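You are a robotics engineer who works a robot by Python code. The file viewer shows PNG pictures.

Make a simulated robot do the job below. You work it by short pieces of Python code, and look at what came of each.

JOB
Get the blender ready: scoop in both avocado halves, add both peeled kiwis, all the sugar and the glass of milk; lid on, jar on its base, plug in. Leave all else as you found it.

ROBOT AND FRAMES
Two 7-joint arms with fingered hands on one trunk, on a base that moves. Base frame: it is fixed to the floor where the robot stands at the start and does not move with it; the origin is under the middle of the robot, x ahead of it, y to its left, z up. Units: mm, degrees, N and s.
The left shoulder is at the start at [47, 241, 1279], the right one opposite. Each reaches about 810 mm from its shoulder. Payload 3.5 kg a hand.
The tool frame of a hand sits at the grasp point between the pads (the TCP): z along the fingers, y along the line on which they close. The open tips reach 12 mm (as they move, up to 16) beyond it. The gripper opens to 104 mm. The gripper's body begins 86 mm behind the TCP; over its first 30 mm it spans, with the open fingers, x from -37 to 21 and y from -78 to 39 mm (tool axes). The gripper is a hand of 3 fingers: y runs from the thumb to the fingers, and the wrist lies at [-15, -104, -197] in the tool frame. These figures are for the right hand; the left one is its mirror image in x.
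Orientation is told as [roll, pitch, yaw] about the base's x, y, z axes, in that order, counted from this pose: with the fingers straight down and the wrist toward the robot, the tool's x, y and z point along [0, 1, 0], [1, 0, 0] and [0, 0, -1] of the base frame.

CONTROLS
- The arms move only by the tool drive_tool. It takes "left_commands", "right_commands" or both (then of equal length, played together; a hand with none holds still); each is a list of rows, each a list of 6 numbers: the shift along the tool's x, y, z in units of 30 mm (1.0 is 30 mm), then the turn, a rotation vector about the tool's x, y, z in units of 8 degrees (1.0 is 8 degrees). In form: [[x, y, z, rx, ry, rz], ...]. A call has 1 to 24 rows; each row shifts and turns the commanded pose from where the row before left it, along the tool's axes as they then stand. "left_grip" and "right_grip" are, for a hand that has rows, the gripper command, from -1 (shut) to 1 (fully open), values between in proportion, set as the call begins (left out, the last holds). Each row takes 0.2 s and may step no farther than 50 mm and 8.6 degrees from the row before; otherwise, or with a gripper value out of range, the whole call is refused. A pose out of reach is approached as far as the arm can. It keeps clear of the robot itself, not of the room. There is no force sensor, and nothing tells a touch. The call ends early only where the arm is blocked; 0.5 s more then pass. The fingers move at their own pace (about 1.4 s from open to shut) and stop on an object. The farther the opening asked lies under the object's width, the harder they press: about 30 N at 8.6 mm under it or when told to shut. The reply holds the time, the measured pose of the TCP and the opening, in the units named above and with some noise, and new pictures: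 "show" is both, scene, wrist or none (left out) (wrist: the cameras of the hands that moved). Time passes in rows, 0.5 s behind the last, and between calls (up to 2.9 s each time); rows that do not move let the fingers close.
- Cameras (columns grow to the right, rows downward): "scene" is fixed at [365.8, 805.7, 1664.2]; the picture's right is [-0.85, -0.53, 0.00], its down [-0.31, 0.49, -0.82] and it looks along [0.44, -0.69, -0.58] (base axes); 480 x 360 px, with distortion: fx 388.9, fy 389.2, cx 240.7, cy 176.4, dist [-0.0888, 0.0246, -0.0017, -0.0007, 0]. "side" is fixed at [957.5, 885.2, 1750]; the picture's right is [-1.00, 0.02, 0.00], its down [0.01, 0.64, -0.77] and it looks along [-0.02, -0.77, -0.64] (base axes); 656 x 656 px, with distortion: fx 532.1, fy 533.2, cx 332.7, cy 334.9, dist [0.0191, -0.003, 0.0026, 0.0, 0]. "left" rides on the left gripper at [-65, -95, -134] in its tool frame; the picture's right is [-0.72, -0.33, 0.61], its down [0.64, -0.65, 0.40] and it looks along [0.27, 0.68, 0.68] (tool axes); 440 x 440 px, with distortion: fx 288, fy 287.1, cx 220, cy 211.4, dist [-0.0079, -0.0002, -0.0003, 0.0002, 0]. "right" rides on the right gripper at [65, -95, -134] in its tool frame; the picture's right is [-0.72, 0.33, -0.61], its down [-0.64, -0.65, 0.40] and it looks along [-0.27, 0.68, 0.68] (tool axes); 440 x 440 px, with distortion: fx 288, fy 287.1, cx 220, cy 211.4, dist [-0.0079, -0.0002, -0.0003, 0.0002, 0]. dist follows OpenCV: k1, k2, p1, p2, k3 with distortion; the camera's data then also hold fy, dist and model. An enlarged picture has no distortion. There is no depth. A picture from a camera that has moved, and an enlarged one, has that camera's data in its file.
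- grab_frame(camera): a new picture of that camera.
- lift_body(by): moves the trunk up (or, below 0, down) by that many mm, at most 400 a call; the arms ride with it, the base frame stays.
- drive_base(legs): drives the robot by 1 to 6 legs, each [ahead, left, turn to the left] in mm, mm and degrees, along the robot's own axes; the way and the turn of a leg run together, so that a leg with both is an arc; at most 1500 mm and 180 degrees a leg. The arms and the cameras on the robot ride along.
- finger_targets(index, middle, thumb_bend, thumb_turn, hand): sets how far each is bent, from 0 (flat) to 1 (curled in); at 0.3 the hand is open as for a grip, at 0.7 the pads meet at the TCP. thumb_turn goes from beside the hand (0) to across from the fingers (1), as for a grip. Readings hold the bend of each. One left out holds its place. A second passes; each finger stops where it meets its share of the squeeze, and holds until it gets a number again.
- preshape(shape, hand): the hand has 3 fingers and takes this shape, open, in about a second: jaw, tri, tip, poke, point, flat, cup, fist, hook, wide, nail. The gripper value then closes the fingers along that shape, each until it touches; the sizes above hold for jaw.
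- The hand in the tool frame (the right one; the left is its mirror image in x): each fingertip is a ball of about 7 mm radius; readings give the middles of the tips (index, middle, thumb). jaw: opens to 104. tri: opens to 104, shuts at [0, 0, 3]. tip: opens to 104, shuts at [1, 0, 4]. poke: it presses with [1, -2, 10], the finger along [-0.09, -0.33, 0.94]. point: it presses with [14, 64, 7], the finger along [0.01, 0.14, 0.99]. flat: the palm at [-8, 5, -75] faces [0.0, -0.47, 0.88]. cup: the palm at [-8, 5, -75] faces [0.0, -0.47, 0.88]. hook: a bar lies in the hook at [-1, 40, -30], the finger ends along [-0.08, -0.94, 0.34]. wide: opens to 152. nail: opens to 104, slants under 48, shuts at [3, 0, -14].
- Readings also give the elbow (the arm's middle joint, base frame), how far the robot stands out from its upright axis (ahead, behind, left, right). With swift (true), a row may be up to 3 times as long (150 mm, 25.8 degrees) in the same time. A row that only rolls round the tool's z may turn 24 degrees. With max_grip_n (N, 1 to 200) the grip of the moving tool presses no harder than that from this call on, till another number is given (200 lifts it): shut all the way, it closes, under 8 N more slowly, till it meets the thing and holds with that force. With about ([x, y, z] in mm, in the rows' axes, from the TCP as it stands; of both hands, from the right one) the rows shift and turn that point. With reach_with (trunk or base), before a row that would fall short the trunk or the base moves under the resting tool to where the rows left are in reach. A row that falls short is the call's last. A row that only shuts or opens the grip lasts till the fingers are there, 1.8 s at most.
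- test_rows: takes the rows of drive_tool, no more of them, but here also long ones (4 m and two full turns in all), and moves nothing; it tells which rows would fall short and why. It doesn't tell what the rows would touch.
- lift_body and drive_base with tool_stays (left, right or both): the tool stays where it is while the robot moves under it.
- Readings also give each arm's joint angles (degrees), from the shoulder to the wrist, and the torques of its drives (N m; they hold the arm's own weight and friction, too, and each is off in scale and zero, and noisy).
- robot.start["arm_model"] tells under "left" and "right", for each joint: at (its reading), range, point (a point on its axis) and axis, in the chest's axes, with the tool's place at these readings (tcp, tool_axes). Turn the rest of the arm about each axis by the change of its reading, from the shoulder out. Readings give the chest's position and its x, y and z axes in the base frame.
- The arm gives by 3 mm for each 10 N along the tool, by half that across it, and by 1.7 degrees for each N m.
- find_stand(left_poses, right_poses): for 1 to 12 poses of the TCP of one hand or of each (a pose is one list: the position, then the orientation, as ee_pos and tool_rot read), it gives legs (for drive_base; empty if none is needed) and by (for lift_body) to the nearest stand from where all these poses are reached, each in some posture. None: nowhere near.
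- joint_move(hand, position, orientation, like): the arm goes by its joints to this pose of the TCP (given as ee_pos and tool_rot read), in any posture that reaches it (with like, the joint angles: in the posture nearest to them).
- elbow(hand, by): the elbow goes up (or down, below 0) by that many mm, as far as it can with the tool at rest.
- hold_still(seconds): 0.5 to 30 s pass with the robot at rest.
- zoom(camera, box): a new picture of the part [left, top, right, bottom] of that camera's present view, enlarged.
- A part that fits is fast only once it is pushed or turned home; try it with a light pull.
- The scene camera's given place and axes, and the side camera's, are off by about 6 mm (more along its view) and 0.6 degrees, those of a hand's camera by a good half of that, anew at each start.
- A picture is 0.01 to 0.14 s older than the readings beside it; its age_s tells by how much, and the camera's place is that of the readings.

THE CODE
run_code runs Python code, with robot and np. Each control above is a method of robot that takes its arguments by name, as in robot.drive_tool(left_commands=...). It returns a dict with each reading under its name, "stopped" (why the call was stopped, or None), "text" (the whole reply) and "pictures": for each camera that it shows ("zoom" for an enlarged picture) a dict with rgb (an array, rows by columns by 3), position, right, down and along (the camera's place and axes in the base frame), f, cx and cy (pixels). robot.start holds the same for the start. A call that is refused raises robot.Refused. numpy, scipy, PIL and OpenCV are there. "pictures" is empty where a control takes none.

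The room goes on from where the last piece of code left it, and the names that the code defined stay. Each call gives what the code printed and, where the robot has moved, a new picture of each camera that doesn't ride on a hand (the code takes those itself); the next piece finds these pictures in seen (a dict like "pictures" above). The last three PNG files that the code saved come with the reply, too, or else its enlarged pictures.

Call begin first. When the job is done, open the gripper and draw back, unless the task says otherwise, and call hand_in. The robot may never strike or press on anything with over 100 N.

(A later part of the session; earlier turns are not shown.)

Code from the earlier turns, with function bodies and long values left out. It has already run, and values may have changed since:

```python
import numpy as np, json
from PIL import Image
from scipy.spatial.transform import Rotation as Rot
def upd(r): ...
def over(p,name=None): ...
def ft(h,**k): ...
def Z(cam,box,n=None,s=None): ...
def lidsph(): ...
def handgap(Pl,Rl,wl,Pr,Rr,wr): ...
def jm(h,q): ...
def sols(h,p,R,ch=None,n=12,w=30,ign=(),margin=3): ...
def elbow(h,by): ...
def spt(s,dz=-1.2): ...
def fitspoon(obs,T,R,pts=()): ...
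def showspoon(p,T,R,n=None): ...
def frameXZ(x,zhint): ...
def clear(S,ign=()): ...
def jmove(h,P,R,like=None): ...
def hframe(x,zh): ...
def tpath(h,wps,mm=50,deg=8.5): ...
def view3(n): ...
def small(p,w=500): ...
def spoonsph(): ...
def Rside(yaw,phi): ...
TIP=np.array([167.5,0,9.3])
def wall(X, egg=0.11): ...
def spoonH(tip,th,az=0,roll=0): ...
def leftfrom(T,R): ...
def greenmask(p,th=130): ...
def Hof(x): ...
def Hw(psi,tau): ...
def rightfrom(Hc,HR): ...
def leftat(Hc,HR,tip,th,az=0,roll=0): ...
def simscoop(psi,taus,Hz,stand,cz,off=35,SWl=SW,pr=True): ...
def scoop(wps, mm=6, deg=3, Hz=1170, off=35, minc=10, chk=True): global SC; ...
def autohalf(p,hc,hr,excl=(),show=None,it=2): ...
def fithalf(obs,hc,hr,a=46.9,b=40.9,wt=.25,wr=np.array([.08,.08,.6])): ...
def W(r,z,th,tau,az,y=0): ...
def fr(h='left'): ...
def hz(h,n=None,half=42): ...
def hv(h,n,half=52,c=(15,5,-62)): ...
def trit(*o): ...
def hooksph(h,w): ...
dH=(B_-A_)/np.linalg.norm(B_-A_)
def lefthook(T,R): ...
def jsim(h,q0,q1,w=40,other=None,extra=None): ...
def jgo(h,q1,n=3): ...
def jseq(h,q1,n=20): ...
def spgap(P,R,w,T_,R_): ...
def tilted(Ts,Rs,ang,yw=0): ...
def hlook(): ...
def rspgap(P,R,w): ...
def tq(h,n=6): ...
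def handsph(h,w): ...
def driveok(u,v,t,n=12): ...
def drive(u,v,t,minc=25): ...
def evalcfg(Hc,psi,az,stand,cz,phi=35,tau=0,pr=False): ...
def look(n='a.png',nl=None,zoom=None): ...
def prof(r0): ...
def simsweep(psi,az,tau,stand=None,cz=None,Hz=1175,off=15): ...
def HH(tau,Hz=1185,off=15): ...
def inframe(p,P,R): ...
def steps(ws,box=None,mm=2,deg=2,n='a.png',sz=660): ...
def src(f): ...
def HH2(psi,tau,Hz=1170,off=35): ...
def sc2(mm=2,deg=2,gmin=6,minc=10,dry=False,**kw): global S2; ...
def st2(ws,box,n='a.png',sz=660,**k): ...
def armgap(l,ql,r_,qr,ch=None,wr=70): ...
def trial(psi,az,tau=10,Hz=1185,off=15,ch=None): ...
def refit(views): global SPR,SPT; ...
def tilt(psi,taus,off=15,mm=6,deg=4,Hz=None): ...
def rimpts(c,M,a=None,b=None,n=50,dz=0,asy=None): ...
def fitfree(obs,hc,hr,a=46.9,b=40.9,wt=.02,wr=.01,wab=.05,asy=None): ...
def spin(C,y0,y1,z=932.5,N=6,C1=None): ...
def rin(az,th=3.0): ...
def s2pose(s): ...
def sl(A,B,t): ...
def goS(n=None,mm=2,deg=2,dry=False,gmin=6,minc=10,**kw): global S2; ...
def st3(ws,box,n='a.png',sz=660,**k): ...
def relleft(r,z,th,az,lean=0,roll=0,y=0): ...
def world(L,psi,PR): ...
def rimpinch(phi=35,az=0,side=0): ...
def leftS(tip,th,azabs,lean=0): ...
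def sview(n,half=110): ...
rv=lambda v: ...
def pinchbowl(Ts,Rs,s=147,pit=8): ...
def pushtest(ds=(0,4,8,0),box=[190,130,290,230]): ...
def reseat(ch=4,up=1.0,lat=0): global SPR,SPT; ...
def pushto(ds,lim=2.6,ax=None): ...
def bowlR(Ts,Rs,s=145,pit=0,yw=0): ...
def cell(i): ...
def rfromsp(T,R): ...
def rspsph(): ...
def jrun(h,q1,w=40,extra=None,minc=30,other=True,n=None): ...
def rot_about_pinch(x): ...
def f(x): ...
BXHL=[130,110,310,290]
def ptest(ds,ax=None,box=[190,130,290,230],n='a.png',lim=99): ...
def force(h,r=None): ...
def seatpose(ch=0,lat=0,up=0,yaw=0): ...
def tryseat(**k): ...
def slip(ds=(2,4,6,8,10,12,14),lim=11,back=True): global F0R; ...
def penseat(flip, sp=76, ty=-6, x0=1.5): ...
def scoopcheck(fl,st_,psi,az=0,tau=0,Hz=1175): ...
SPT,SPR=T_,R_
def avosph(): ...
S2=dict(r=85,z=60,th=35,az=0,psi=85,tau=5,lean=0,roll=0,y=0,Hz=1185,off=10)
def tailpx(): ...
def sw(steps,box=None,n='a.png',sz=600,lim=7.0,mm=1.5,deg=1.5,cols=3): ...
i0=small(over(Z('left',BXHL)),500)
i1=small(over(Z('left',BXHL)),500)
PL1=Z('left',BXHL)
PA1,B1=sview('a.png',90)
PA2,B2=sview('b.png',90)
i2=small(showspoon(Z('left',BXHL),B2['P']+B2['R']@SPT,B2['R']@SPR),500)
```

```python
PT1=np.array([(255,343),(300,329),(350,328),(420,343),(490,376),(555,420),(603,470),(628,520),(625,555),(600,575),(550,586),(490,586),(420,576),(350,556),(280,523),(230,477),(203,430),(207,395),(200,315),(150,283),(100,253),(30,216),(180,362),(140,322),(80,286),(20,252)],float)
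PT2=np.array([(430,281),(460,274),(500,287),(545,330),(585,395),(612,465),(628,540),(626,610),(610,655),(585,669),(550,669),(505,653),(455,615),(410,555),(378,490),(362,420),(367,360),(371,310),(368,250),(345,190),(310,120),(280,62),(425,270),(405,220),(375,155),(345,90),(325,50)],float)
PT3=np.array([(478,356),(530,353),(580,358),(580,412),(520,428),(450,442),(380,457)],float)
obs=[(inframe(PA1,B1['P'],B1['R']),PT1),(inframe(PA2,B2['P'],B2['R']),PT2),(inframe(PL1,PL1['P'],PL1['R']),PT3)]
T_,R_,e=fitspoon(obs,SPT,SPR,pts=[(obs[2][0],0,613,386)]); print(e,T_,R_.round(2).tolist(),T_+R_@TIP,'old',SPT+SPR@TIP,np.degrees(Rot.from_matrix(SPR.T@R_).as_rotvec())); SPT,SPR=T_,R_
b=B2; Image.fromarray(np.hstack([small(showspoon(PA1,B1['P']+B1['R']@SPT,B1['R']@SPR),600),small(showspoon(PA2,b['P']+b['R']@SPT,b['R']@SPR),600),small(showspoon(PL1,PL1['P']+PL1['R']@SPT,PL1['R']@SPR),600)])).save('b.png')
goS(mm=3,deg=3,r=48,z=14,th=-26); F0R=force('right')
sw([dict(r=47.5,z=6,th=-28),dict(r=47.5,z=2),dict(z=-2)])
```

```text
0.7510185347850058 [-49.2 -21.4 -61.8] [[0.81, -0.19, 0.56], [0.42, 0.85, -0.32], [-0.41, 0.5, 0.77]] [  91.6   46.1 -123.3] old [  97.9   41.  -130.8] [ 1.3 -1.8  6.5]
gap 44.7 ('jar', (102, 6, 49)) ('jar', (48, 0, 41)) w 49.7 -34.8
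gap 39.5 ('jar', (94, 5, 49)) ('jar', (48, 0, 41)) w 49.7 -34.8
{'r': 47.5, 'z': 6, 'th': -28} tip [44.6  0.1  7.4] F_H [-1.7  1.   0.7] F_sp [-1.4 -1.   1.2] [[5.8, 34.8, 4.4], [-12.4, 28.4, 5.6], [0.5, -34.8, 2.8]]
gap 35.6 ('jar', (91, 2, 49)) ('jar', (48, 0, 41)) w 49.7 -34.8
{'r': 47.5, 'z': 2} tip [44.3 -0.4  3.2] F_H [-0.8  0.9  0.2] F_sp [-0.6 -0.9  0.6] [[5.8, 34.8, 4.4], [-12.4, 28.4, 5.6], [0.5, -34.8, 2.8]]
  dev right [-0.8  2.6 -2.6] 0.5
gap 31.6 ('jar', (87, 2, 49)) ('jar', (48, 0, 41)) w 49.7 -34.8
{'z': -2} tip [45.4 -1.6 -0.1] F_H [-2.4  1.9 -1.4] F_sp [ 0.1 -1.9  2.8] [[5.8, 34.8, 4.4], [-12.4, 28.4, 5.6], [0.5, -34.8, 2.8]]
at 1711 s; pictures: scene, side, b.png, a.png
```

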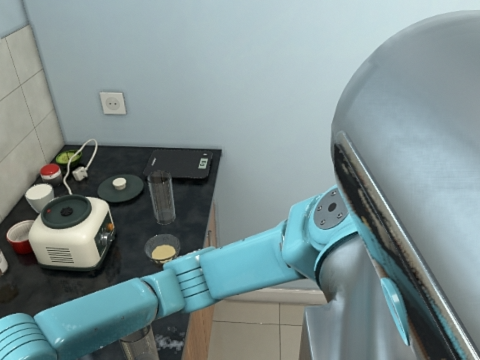

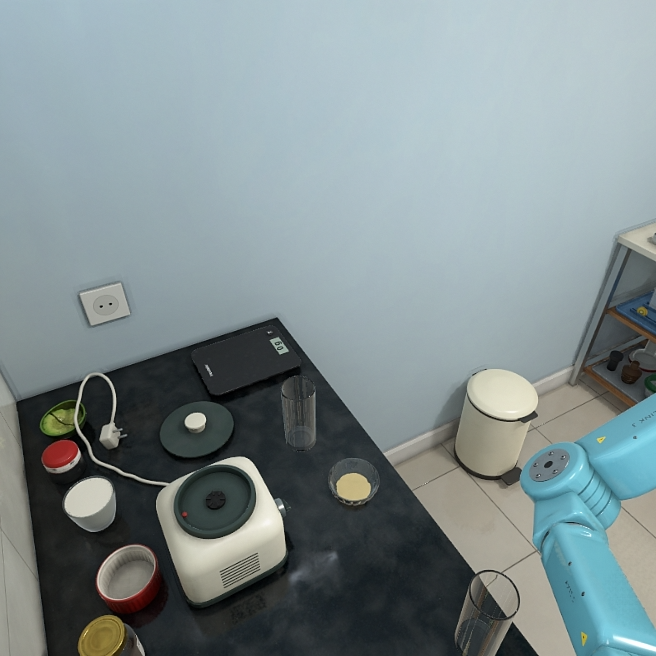

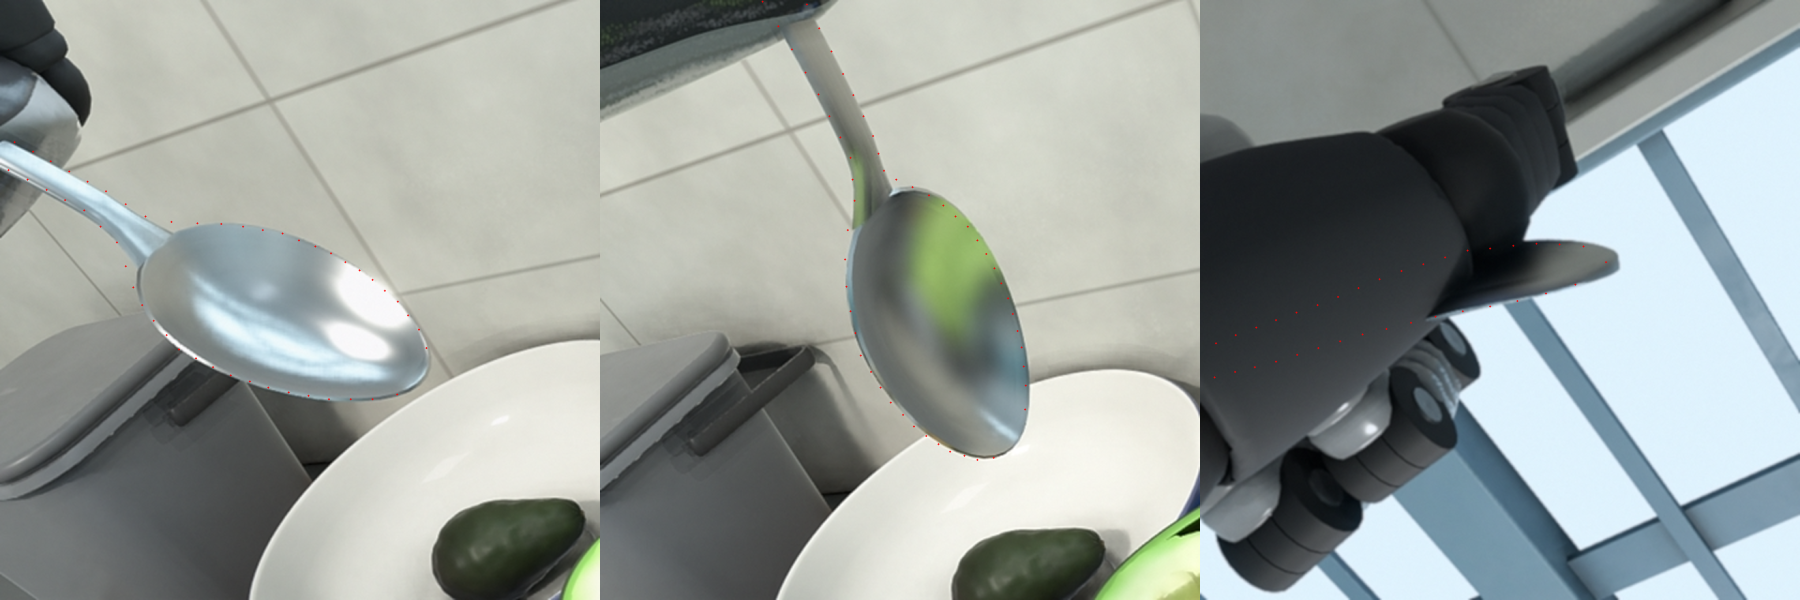

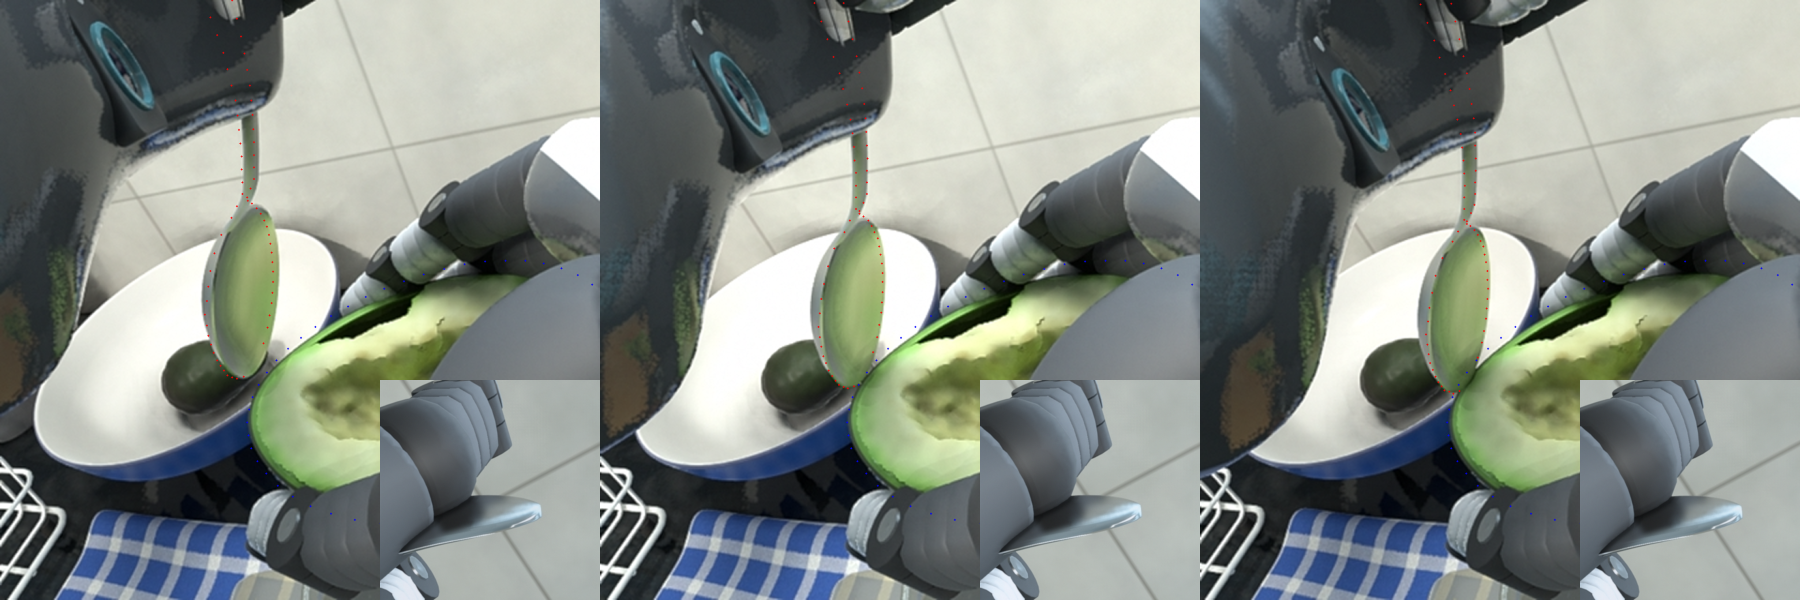

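```python
ZS=[120,170,280,330]
def tailpx(): return small(over(Z('left',[195,155,285,215])),160)
goS(z=5); goS(r=43.5); F0R=force('right')
sw([dict(z=0),dict(z=-4),dict(r=43.5,z=-9,th=-26)])
```

```text
gap 33.4 ('jar', (88, 0, 49)) ('jar', (48, 0, 41)) w 49.7 -34.8
gap 37.1 ('jar', (94, 1, 49)) ('jar', (48, 0, 41)) w 49.7 -34.8
gap 33.2 ('jar', (89, 3, 49)) ('jar', (48, 0, 41)) w 49.7 -34.8
{'z': 0} tip [39.3 -1.5  0.1] F_H [ 1.4 -1.2 -0.2] F_sp [ 0.9  1.2 -1.2] [[5.8, 34.8, 4.4], [-12.4, 28.4, 5.6], [0.5, -34.8, 2.8]]
gap 29.2 ('jar', (85, 2, 49)) ('jar', (48, 0, 41)) w 49.9 -34.8
{'z': -4} tip [40.8 -0.8 -3.2] F_H [ 2.1 -1.2 -0.8] F_sp [ 1.7  1.2 -1.5] [[5.8, 34.8, 4.4], [-12.4, 28.4, 5.6], [0.5, -34.8, 2.8]]
  dev right [-0.2  3.3 -1.5] 0.4
gap 27.3 ('jar', (80, 3, 49)) ('jar', (48, 0, 41)) w 49.2 -34.8
{'r': 43.5, 'z': -9, 'th': -26} tip [41.5 -1.2 -7.4] F_H [ 0.1  0.1 -2.2] F_sp [ 2.  -0.1  0.9] [[5.8, 34.8, 4.4], [-12.4, 28.4, 5.6], [0.5, -34.8, 2.8]]
at 1716 s; pictures: scene, side, a.png
```

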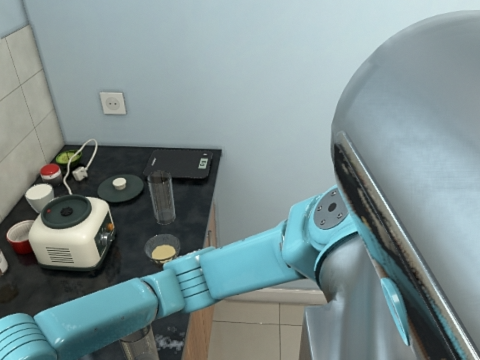

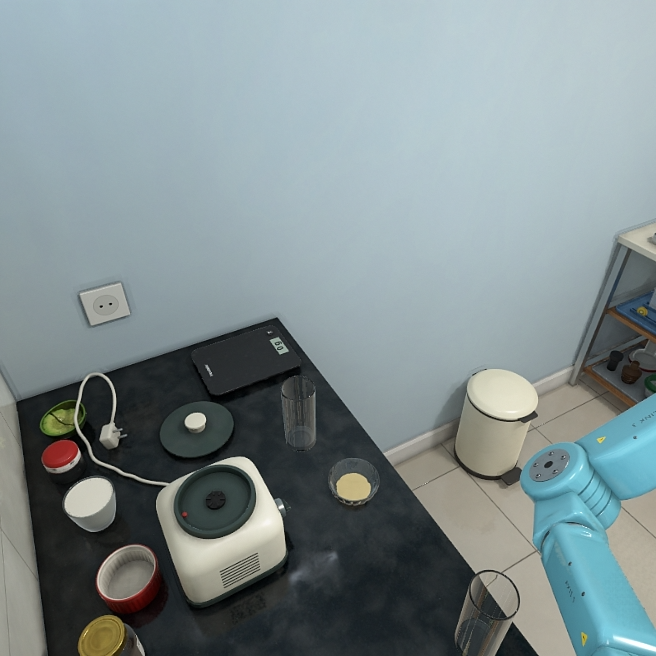

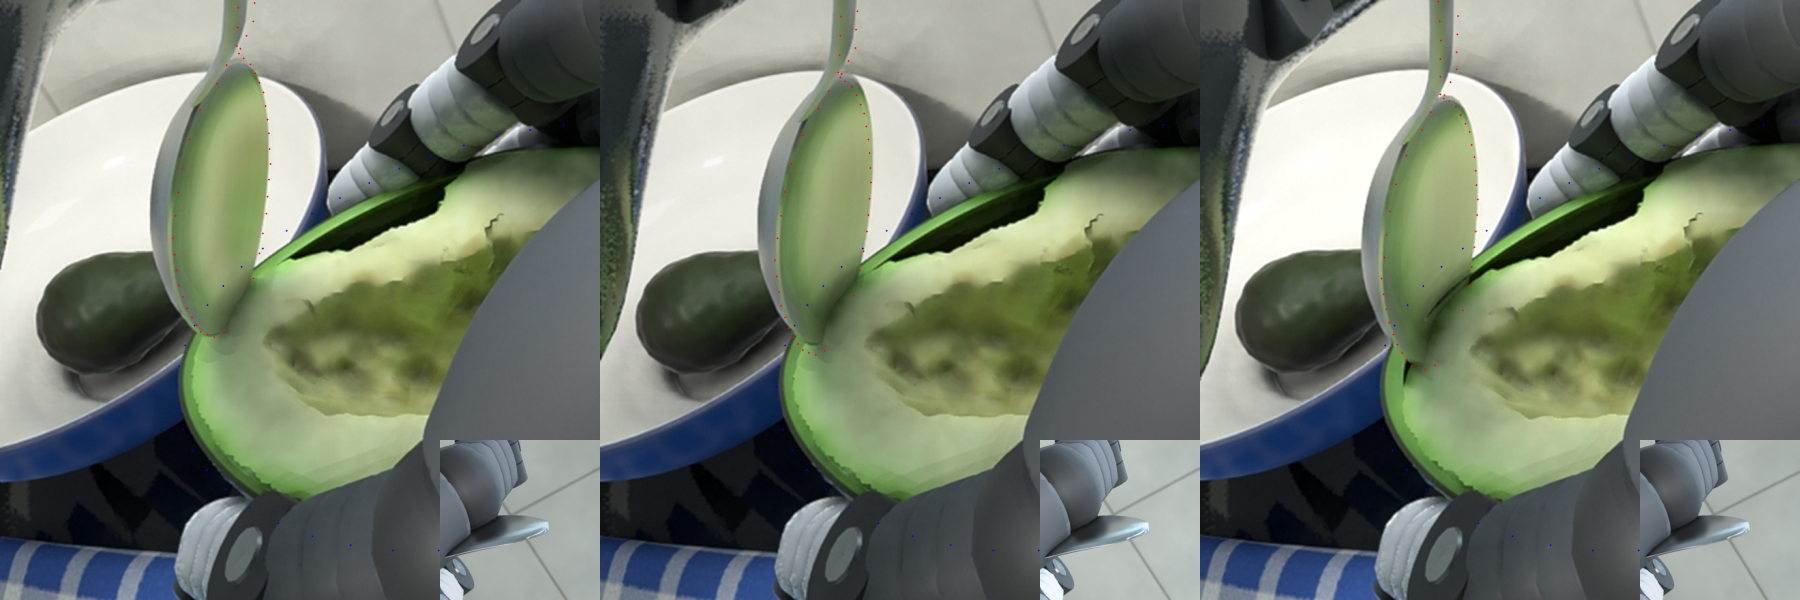

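```python
ZS=[110,160,300,350]
sw([dict(r=42,z=-15,th=-18),dict(r=38,z=-21,th=-6),dict(r=32,z=-26,th=7)])
```

```text
dev right [-0.1  3.4 -2. ] 0.5
gap 28.4 ('jar', (74, 5, 49)) ('jar', (48, 0, 41)) w 49.4 -34.8
{'r': 42, 'z': -15, 'th': -18} tip [ 39.1  -1.1 -11.6] F_H [ 0.9 -0.2 -4.3] F_sp [4.3 0.2 0.6] [[5.8, 34.8, 4.4], [-12.4, 28.4, 5.6], [0.5, -34.8, 2.8]]
  dev right [-0.2  3.4 -1.4] 0.4
gap 35.6 ('jar', (68, 7, 49)) ('jar', (48, 0, 41)) w 48.9 -35.2
{'r': 38, 'z': -21, 'th': -6} tip [ 34.9  -1.3 -18.6] F_H [ 1.8 -0.9 -3.6] F_sp [ 3.8  0.9 -1.4] [[6.2, 33.7, 3.6], [-12.4, 28.4, 5.6], [0.6, -35.2, 3.3]]
  dev right [-0.1  3.  -1.5] 0.4
gap 43.7 ('jar', (63, 8, 49)) ('jar', (48, 0, 41)) w 48.8 -35.2
{'r': 32, 'z': -26, 'th': 7} tip [ 31.    0.2 -23.9] F_H [ 1.5 -1.4 -4.3] F_sp [ 4.1  1.4 -2. ] [[6.2, 33.7, 3.6], [-12.4, 28.4, 5.6], [0.6, -35.2, 3.3]]
at 1721 s; pictures: scene, side, a.png
```

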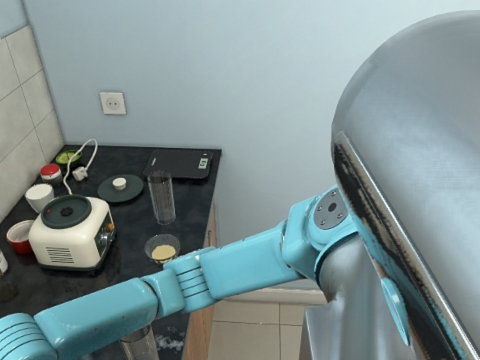

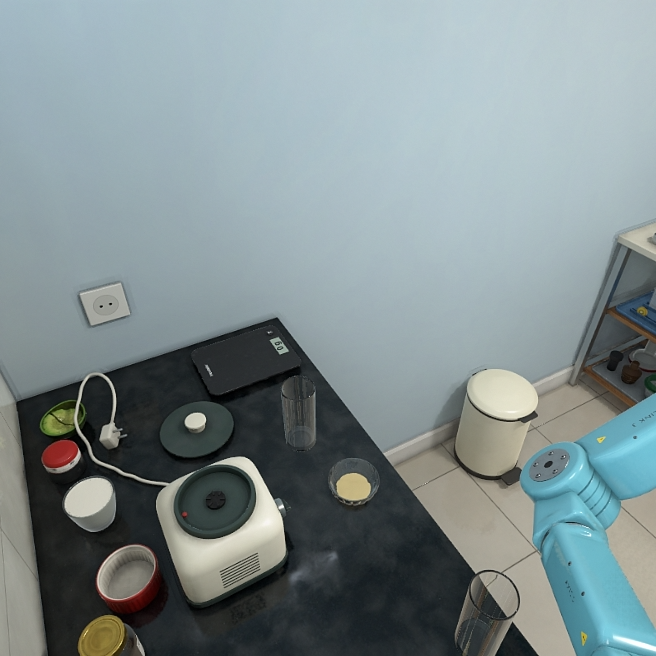

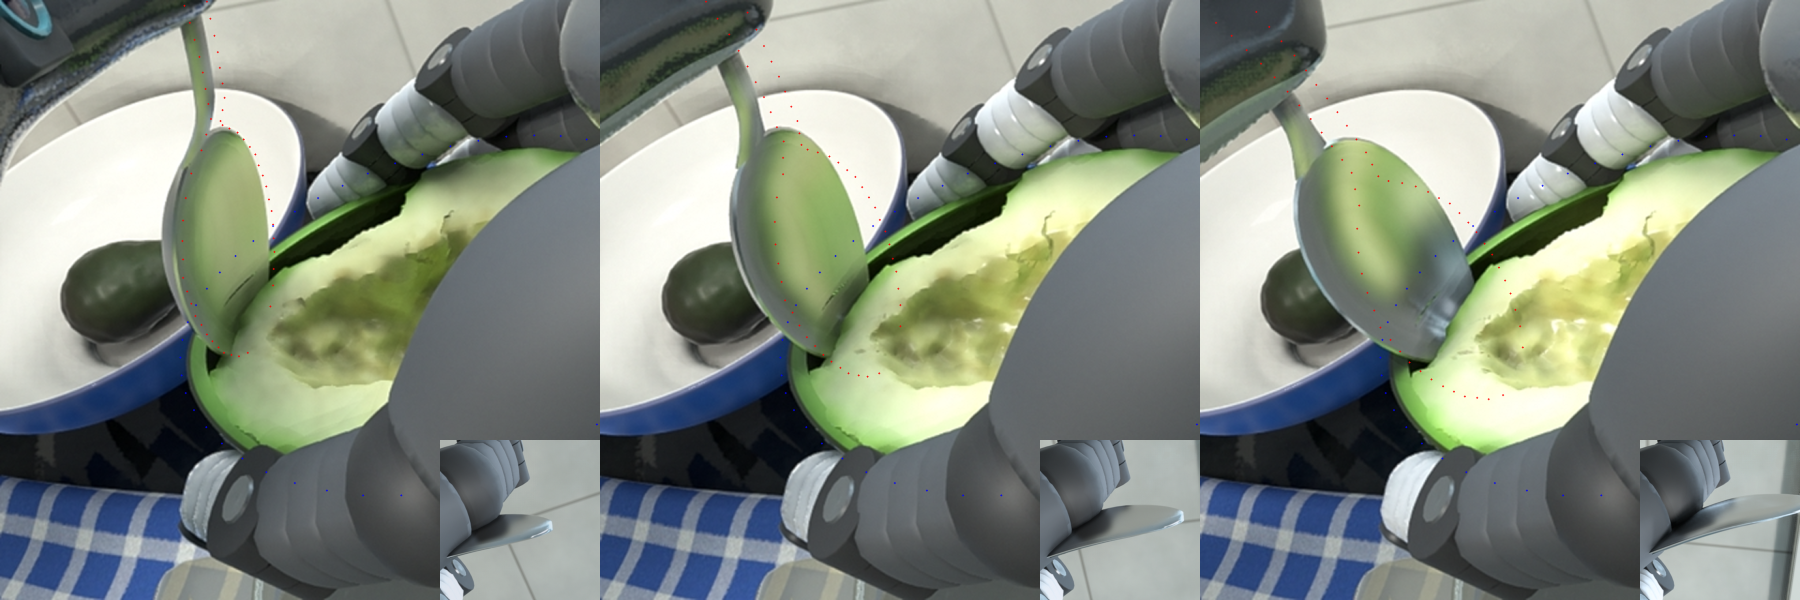

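```python
ZS=[90,140,300,350]
sw([dict(r=27,z=-23,th=20),dict(r=23,z=-20,th=32),dict(r=34,z=-10,th=22),dict(r=48,z=12,th=15)],cols=2,sz=660,mm=2,deg=2)
PA1,B1=sview('b.png',90); PL1=Z('left',[150,110,330,290],'c.png')
```

```text
dev right [-0.2  2.9 -1.6] 0.4
gap 44.7 ('jar', (63, 0, 49)) ('jar', (48, 0, 41)) w 48.7 -35.2
{'r': 27, 'z': -23, 'th': 20} tip [ 25.3  -1.1 -21.1] F_H [-0.5 -0.5 -3.7] F_sp [ 3.7  0.5 -0.7] [[6.2, 33.7, 3.6], [-12.4, 28.4, 5.6], [0.6, -35.2, 3.3]]
  dev right [-0.1  2.6 -1.5] 0.4
gap 49.0 ('jar', (65, 0, 49)) ('jar', (48, 0, 41)) w 48.7 -35.2
{'r': 23, 'z': -20, 'th': 32} tip [ 21.4  -1.9 -18.3] F_H [-0.4 -0.6 -3.6] F_sp [ 3.3  0.6 -1.5] [[6.2, 33.7, 3.6], [-12.4, 28.4, 5.6], [0.6, -35.2, 3.3]]
  dev right [-0.4  2.8 -2.3] 0.3
gap 52.1 ('jar', (67, 0, 49)) ('jar', (48, 0, 41)) w 48.6 -35.2
{'r': 34, 'z': -10, 'th': 22} tip [31.   0.4 -8.7] F_H [ 2.1 -1.8 -0.2] F_sp [-0.6  1.8 -2.1] [[6.2, 33.7, 3.6], [-12.4, 28.4, 5.6], [0.6, -35.2, 2.8]]
  dev right [-0.4  2.8 -2.2] 0.3
gap 65.3 ('jar', (78, 0, 49)) ('jar', (48, 0, 41)) w 48.6 -35.2
{'r': 48, 'z': 12, 'th': 15} tip [44.5 -0.5 13.1] F_H [ 1.3 -0.7 -0.1] F_sp [-0.2  0.7 -1.3] [[6.2, 33.7, 3.6], [-12.4, 28.4, 5.6], [0.6, -35.2, 2.8]]
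at 1730 s; pictures: scene, side, a.png, b.png, c.png
```

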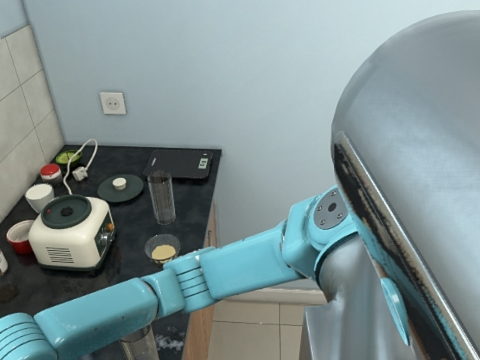

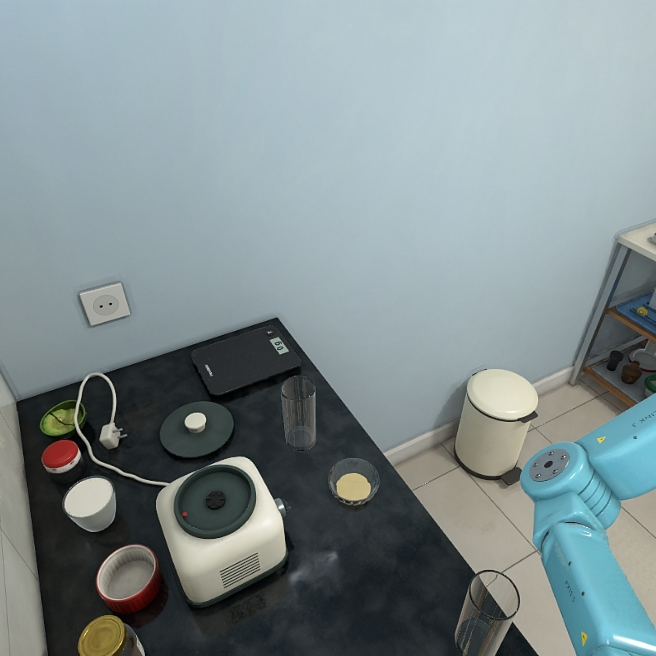

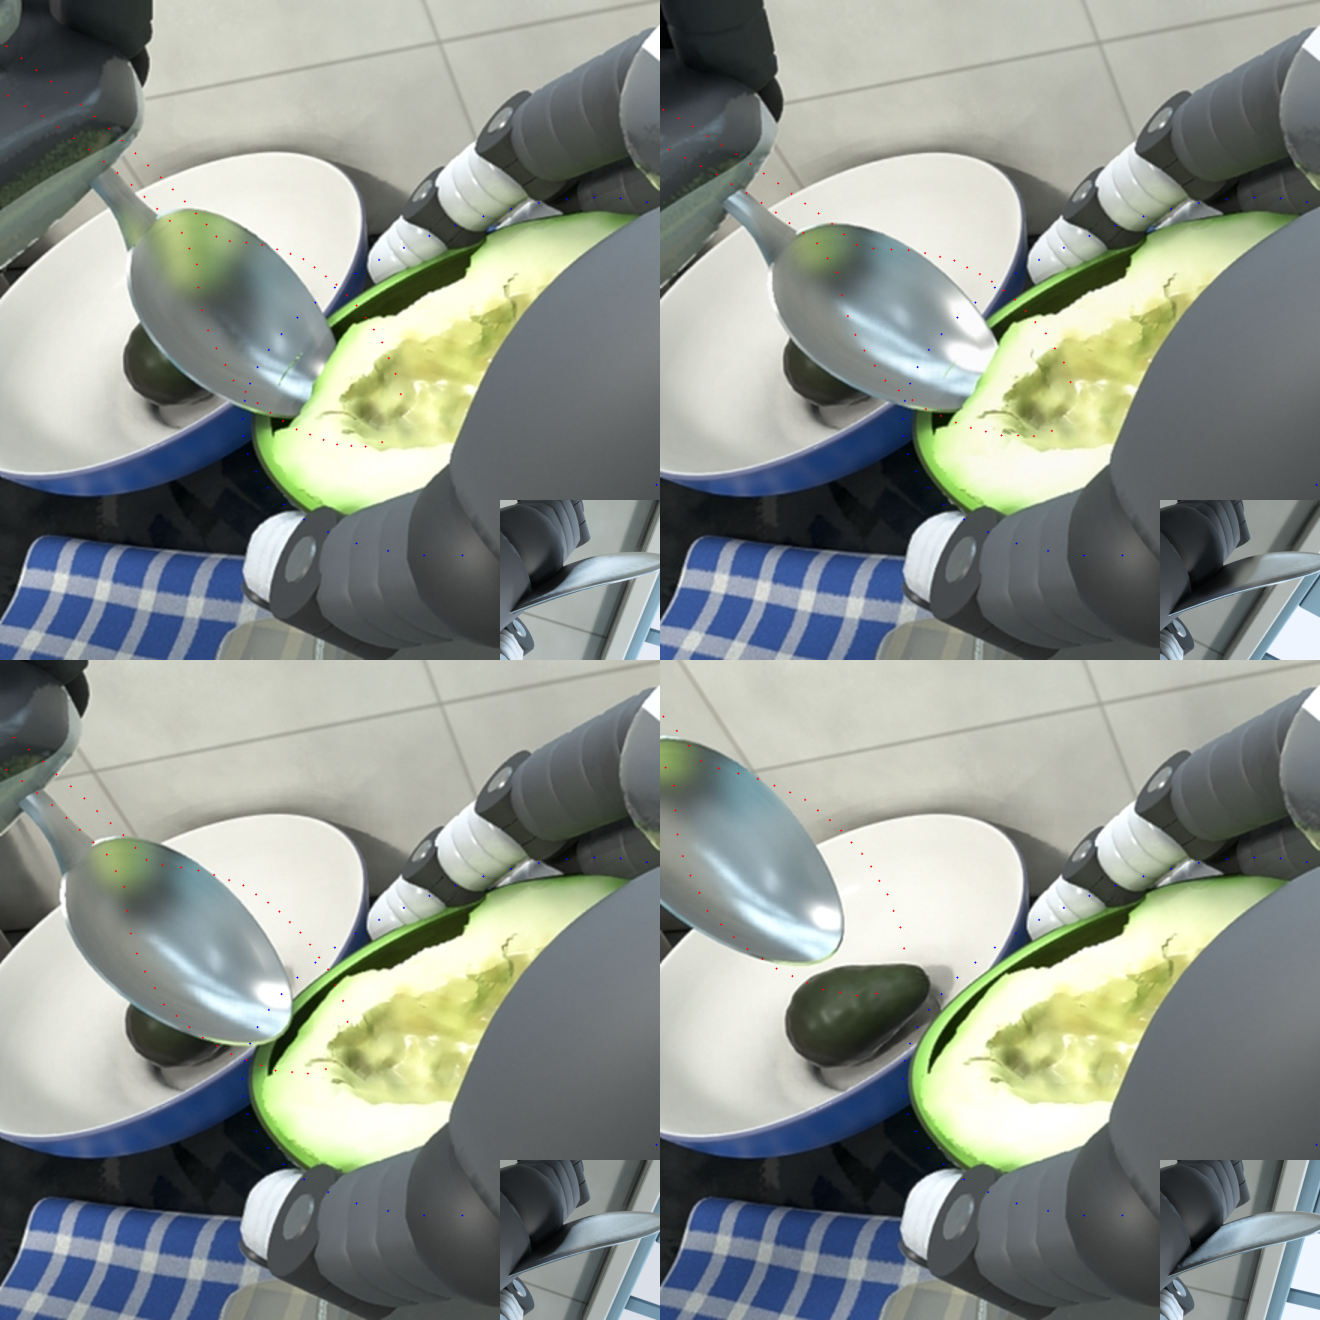

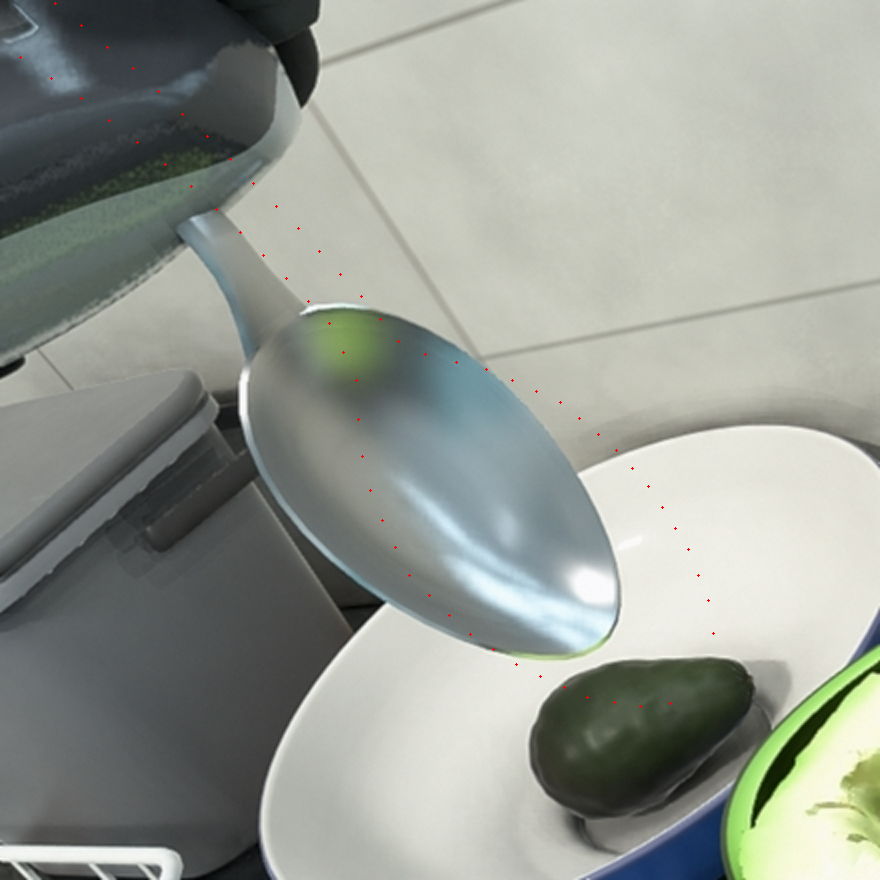

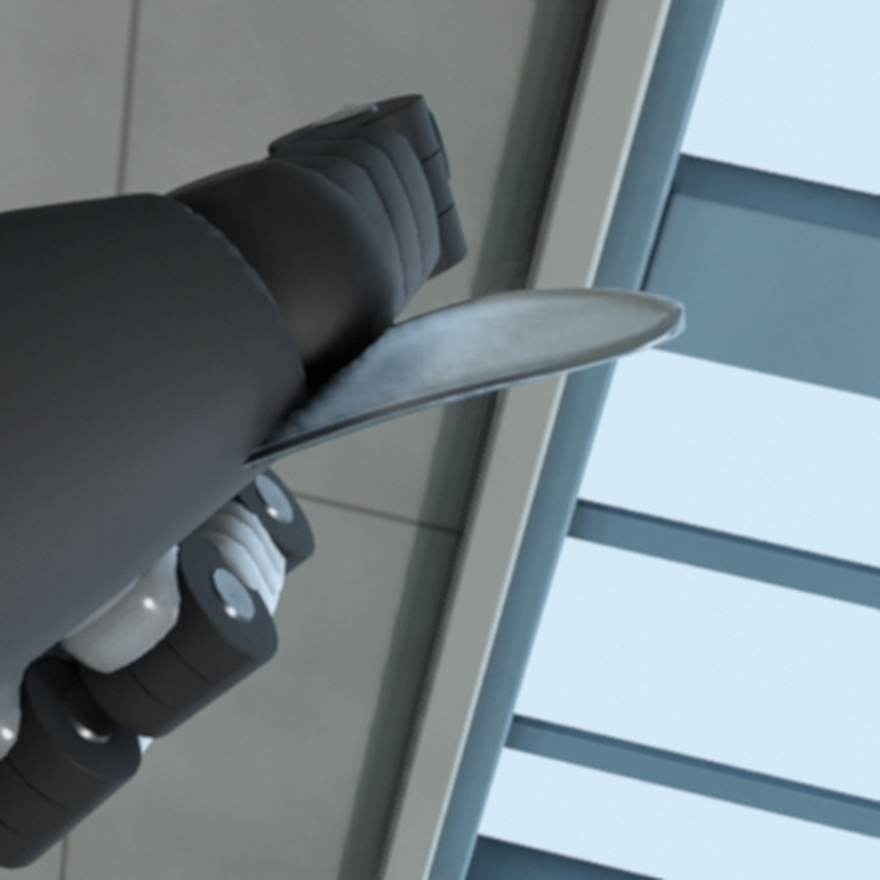

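```python
PT1=np.array([(305,310),(345,304),(400,316),(460,350),(520,402),(570,465),(605,530),(620,590),(612,635),(585,654),(545,659),(495,651),(440,631),(380,596),(320,545),(270,485),(243,425),(241,385),(243,345),(228,300),(205,258),(185,236),(290,293),(260,257),(230,222)],float)
PT3=np.array([(410,318),(470,298),(540,288),(610,290),(660,298),(650,348),(580,370),(480,395),(380,424),(280,457)],float)
obs=[(inframe(PA1,B1['P'],B1['R']),PT1),(inframe(PL1,PL1['P'],PL1['R']),PT3)]
T_,R_,e=fitspoon(obs,SPT-SPR[:,0]*16,SPR,pts=[(obs[1][0],0,686,320)]); print(e,T_,R_.round(2).tolist(),T_+R_@TIP,'old',SPT+SPR@TIP,np.degrees(Rot.from_matrix(SPR.T@R_).as_rotvec())); SPT,SPR=T_,R_
Image.fromarray(np.hstack([small(showspoon(PA1,B1['P']+B1['R']@SPT,B1['R']@SPR),600),small(showspoon(PL1,PL1['P']+PL1['R']@SPT,PL1['R']@SPR),600)])).save('b.png')
def tailpx(): return small(over(Z('left',[200,130,340,220])),180)
for r_,z_,th in ((44,6,-18),(43,-10,-16),(38,-20,-3),(28,-27,15),(15,-31,32)):
    s=dict(S2,r=r_,z=z_,th=th); l,r=s2pose(s); print(r_,z_,th,handgap(*l,0,*r,50),handgap(l[0]+l[1]@dH*11,l[1],0,*r,50))
print([(SPT+SPR@spt(s)).round().tolist() for s in (0,40,60,80,100,110,118,130)])
```

```text
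0.6615496923190901 [-62.  -26.8 -60.8] [[0.82, -0.2, 0.53], [0.4, 0.87, -0.29], [-0.4, 0.45, 0.8]] [  81.    37.5 -120.5] old [  91.6   46.1 -123.3] [-2.7 -1.2 -0.9]
44 6 -18 (40.9, (np.int64(13), np.int64(0))) (31.1, (np.int64(13), np.int64(0)))
43 -10 -16 (29.0, (np.int64(13), np.int64(0))) (19.7, (np.int64(13), np.int64(0)))
38 -20 -3 (32.8, (np.int64(10), np.int64(5))) (22.9, (np.int64(10), np.int64(6)))
28 -27 15 (29.9, (np.int64(10), np.int64(7))) (19.5, (np.int64(10), np.int64(7)))
15 -31 32 (22.1, (np.int64(10), np.int64(9))) (12.0, (np.int64(10), np.int64(9)))
[[-62.0, -27.0, -61.0], [-26.0, -12.0, -73.0], [-7.0, -6.0, -77.0], [11.0, 1.0, -82.0], [28.0, 9.0, -89.0], [35.0, 14.0, -95.0], [40.0, 18.0, -101.0], [50.0, 23.0, -106.0]]
at 1730 s; pictures: b.png
```

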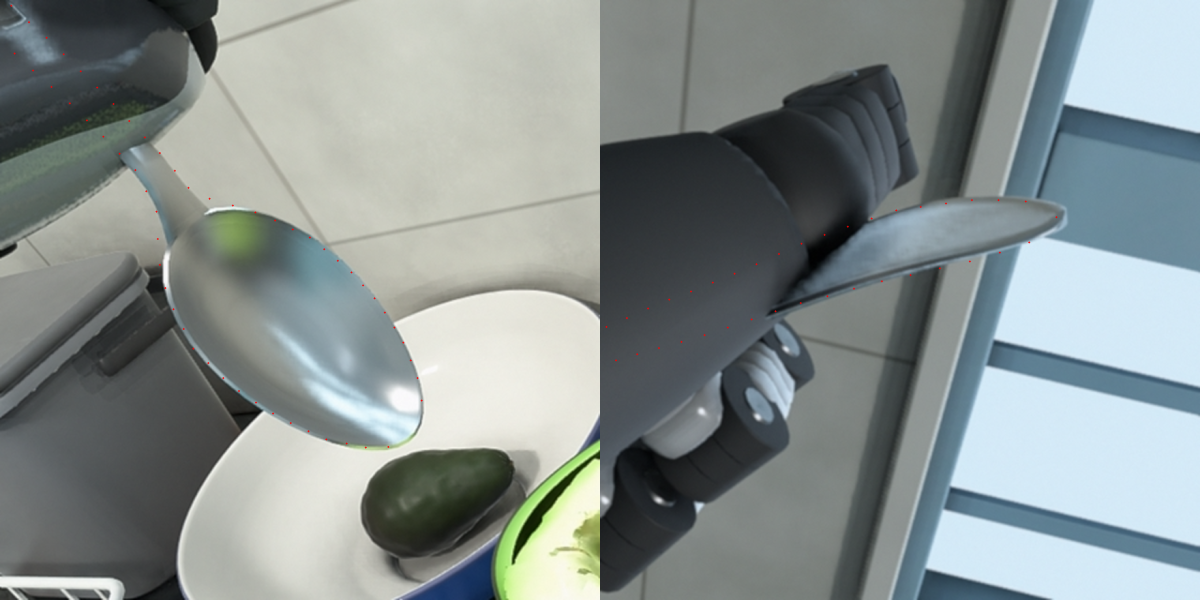

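```python
goS(mm=3,deg=3,r=46,z=12,th=-10); goS(r=44,z=5,th=-20); F0R=force('right')
sw([dict(r=44,z=-4,th=-20),dict(r=42.5,z=-13,th=-16),dict(r=40,z=-19,th=-12),dict(r=38,z=-24,th=-8)],cols=2,sz=660,lim=9)
```

```text
dev right [-0.4  2.6 -2.3] 0.3
gap 59.4 ('jar', (100, 8, 49)) ('jar', (48, 0, 41)) w 48.6 -35.2
  dev right [-0.3  2.6 -2.2] 0.3
gap 36.9 ('jar', (94, 5, 49)) ('jar', (48, 0, 41)) w 48.6 -35.2
  dev right [-0.4  2.8 -2.3] 0.3
gap 28.4 ('jar', (85, 6, 49)) ('jar', (48, 0, 41)) w 48.6 -35.2
{'r': 44, 'z': -4, 'th': -20} tip [39.5 -0.9 -3.6] F_H [-0.  -0.4 -0.4] F_sp [0.4 0.4 0.2] [[6.2, 33.7, 3.6], [-12.4, 28.4, 5.6], [0.6, -35.2, 2.8]]
  dev right [-0.9  3.4 -2.2] 0.5
gap 26.1 ('jar', (76, 6, 49)) ('jar', (48, 0, 41)) w 48.6 -35.2
{'r': 42.5, 'z': -13, 'th': -16} tip [ 38.   -1.3 -10.7] F_H [ 1.4 -0.7 -3. ] F_sp [ 3.3  0.7 -0.5] [[6.2, 33.7, 3.6], [-12.4, 28.4, 5.6], [0.6, -35.2, 2.8]]
  dev right [-0.8  3.8 -2.2] 0.5
gap 26.1 ('jar', (70, 4, 49)) ('jar', (48, 0, 41)) w 48.6 -35.2
{'r': 40, 'z': -19, 'th': -12} tip [ 36.8  -0.6 -16.4] F_H [ 1.2 -0.9 -4.5] F_sp [ 4.6  0.9 -0.1] [[6.2, 33.7, 3.6], [-12.4, 28.4, 5.6], [0.6, -35.2, 2.8]]
  dev right [-0.9  3.6 -2.2] 0.5
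gap 26.6 ('jar', (65, 3, 49)) ('jar', (48, 0, 41)) w 48.4 -35.2
{'r': 38, 'z': -24, 'th': -8} tip [ 34.5  -0.5 -20.6] F_H [ 1.7 -1.5 -4.3] F_sp [ 4.5  1.5 -1. ] [[6.2, 33.7, 3.6], [-12.4, 28.4, 5.6], [0.6, -35.2, 2.8]]
at 1740 s; pictures: scene, side, a.png
```

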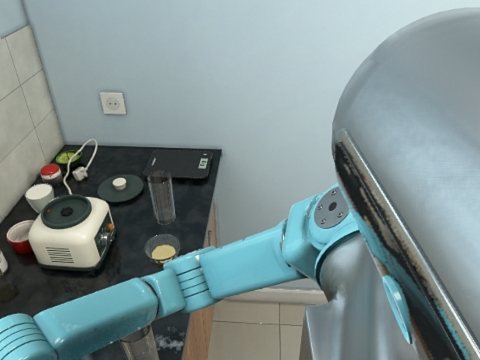

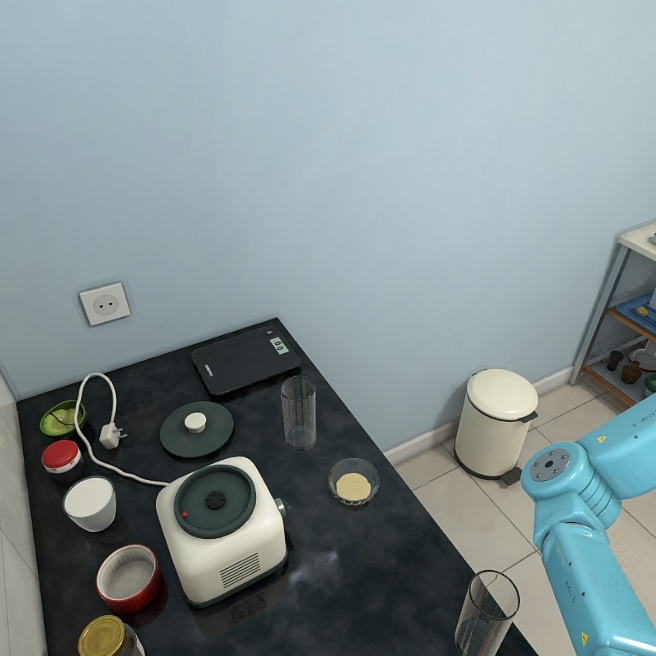

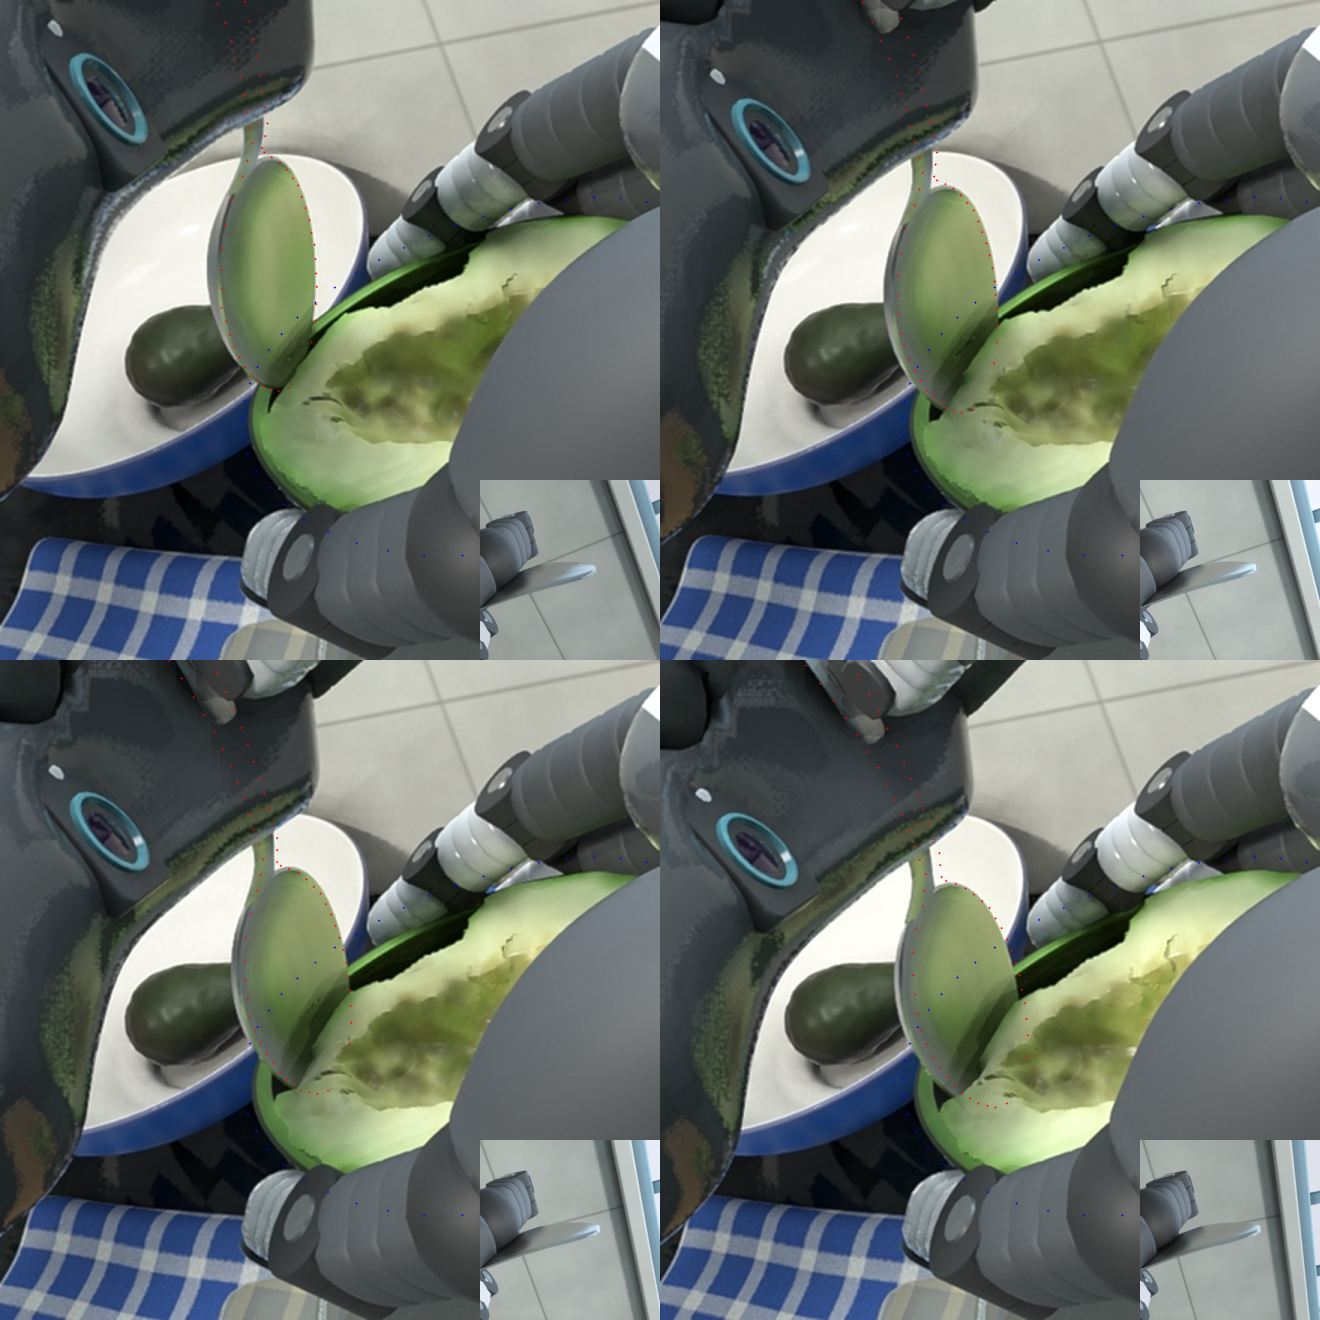

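```python
sw([dict(r=33,z=-28,th=1),dict(r=27,z=-31,th=12),dict(r=19,z=-33,th=23),dict(r=10,z=-34,th=34)],cols=2,sz=660,lim=9)
```

```text
dev right [-0.8  3.3 -2.4] 0.5
gap 26.4 ('jar', (61, 5, 49)) ('jar', (48, 0, 41)) w 48.3 -34.9
{'r': 33, 'z': -28, 'th': 1} tip [ 30.6  -1.2 -24.9] F_H [-0.7  0.9 -4.8] F_sp [ 4.8 -0.9  0.7] [[6.2, 33.7, 3.6], [-12.4, 28.4, 5.6], [0.1, -34.9, 3.2]]
  dev right [-0.8  3.3 -1.8] 0.3
gap 25.8 ('jar', (58, 7, 49)) ('jar', (48, 0, 41)) w 48.1 -34.9
{'r': 27, 'z': -31, 'th': 12} tip [ 26.3  -2.2 -29.4] F_H [-1.1  0.2 -4.2] F_sp [ 4.3 -0.2  0.3] [[5.3, 32.9, 4.4], [-12.2, 26.6, 6.5], [0.1, -34.9, 3.2]]
gap 23.2 ('jar', (55, 7, 49)) ('jar', (48, 0, 41)) w 48.1 -34.9
{'r': 19, 'z': -33, 'th': 23} tip [ 19.6  -1.1 -31. ] F_H [-1.1 -0.4 -1.9] F_sp [2.2 0.4 0.3] [[5.3, 32.9, 4.4], [-12.2, 26.6, 6.5], [0.1, -34.9, 3.2]]
gap 18.5 ('jar', (53, 6, 49)) ('jar', (48, 0, 41)) w 48.1 -34.4
{'r': 10, 'z': -34, 'th': 34} tip [ 11.7  -1.7 -33.7] F_H [-4.4  1.2 -1.5] F_sp [ 3.7 -1.2  2.9] [[5.3, 32.9, 4.4], [-12.2, 26.6, 6.5], [1.2, -34.4, 3.3]]
at 1748 s; pictures: scene, side, a.png
```

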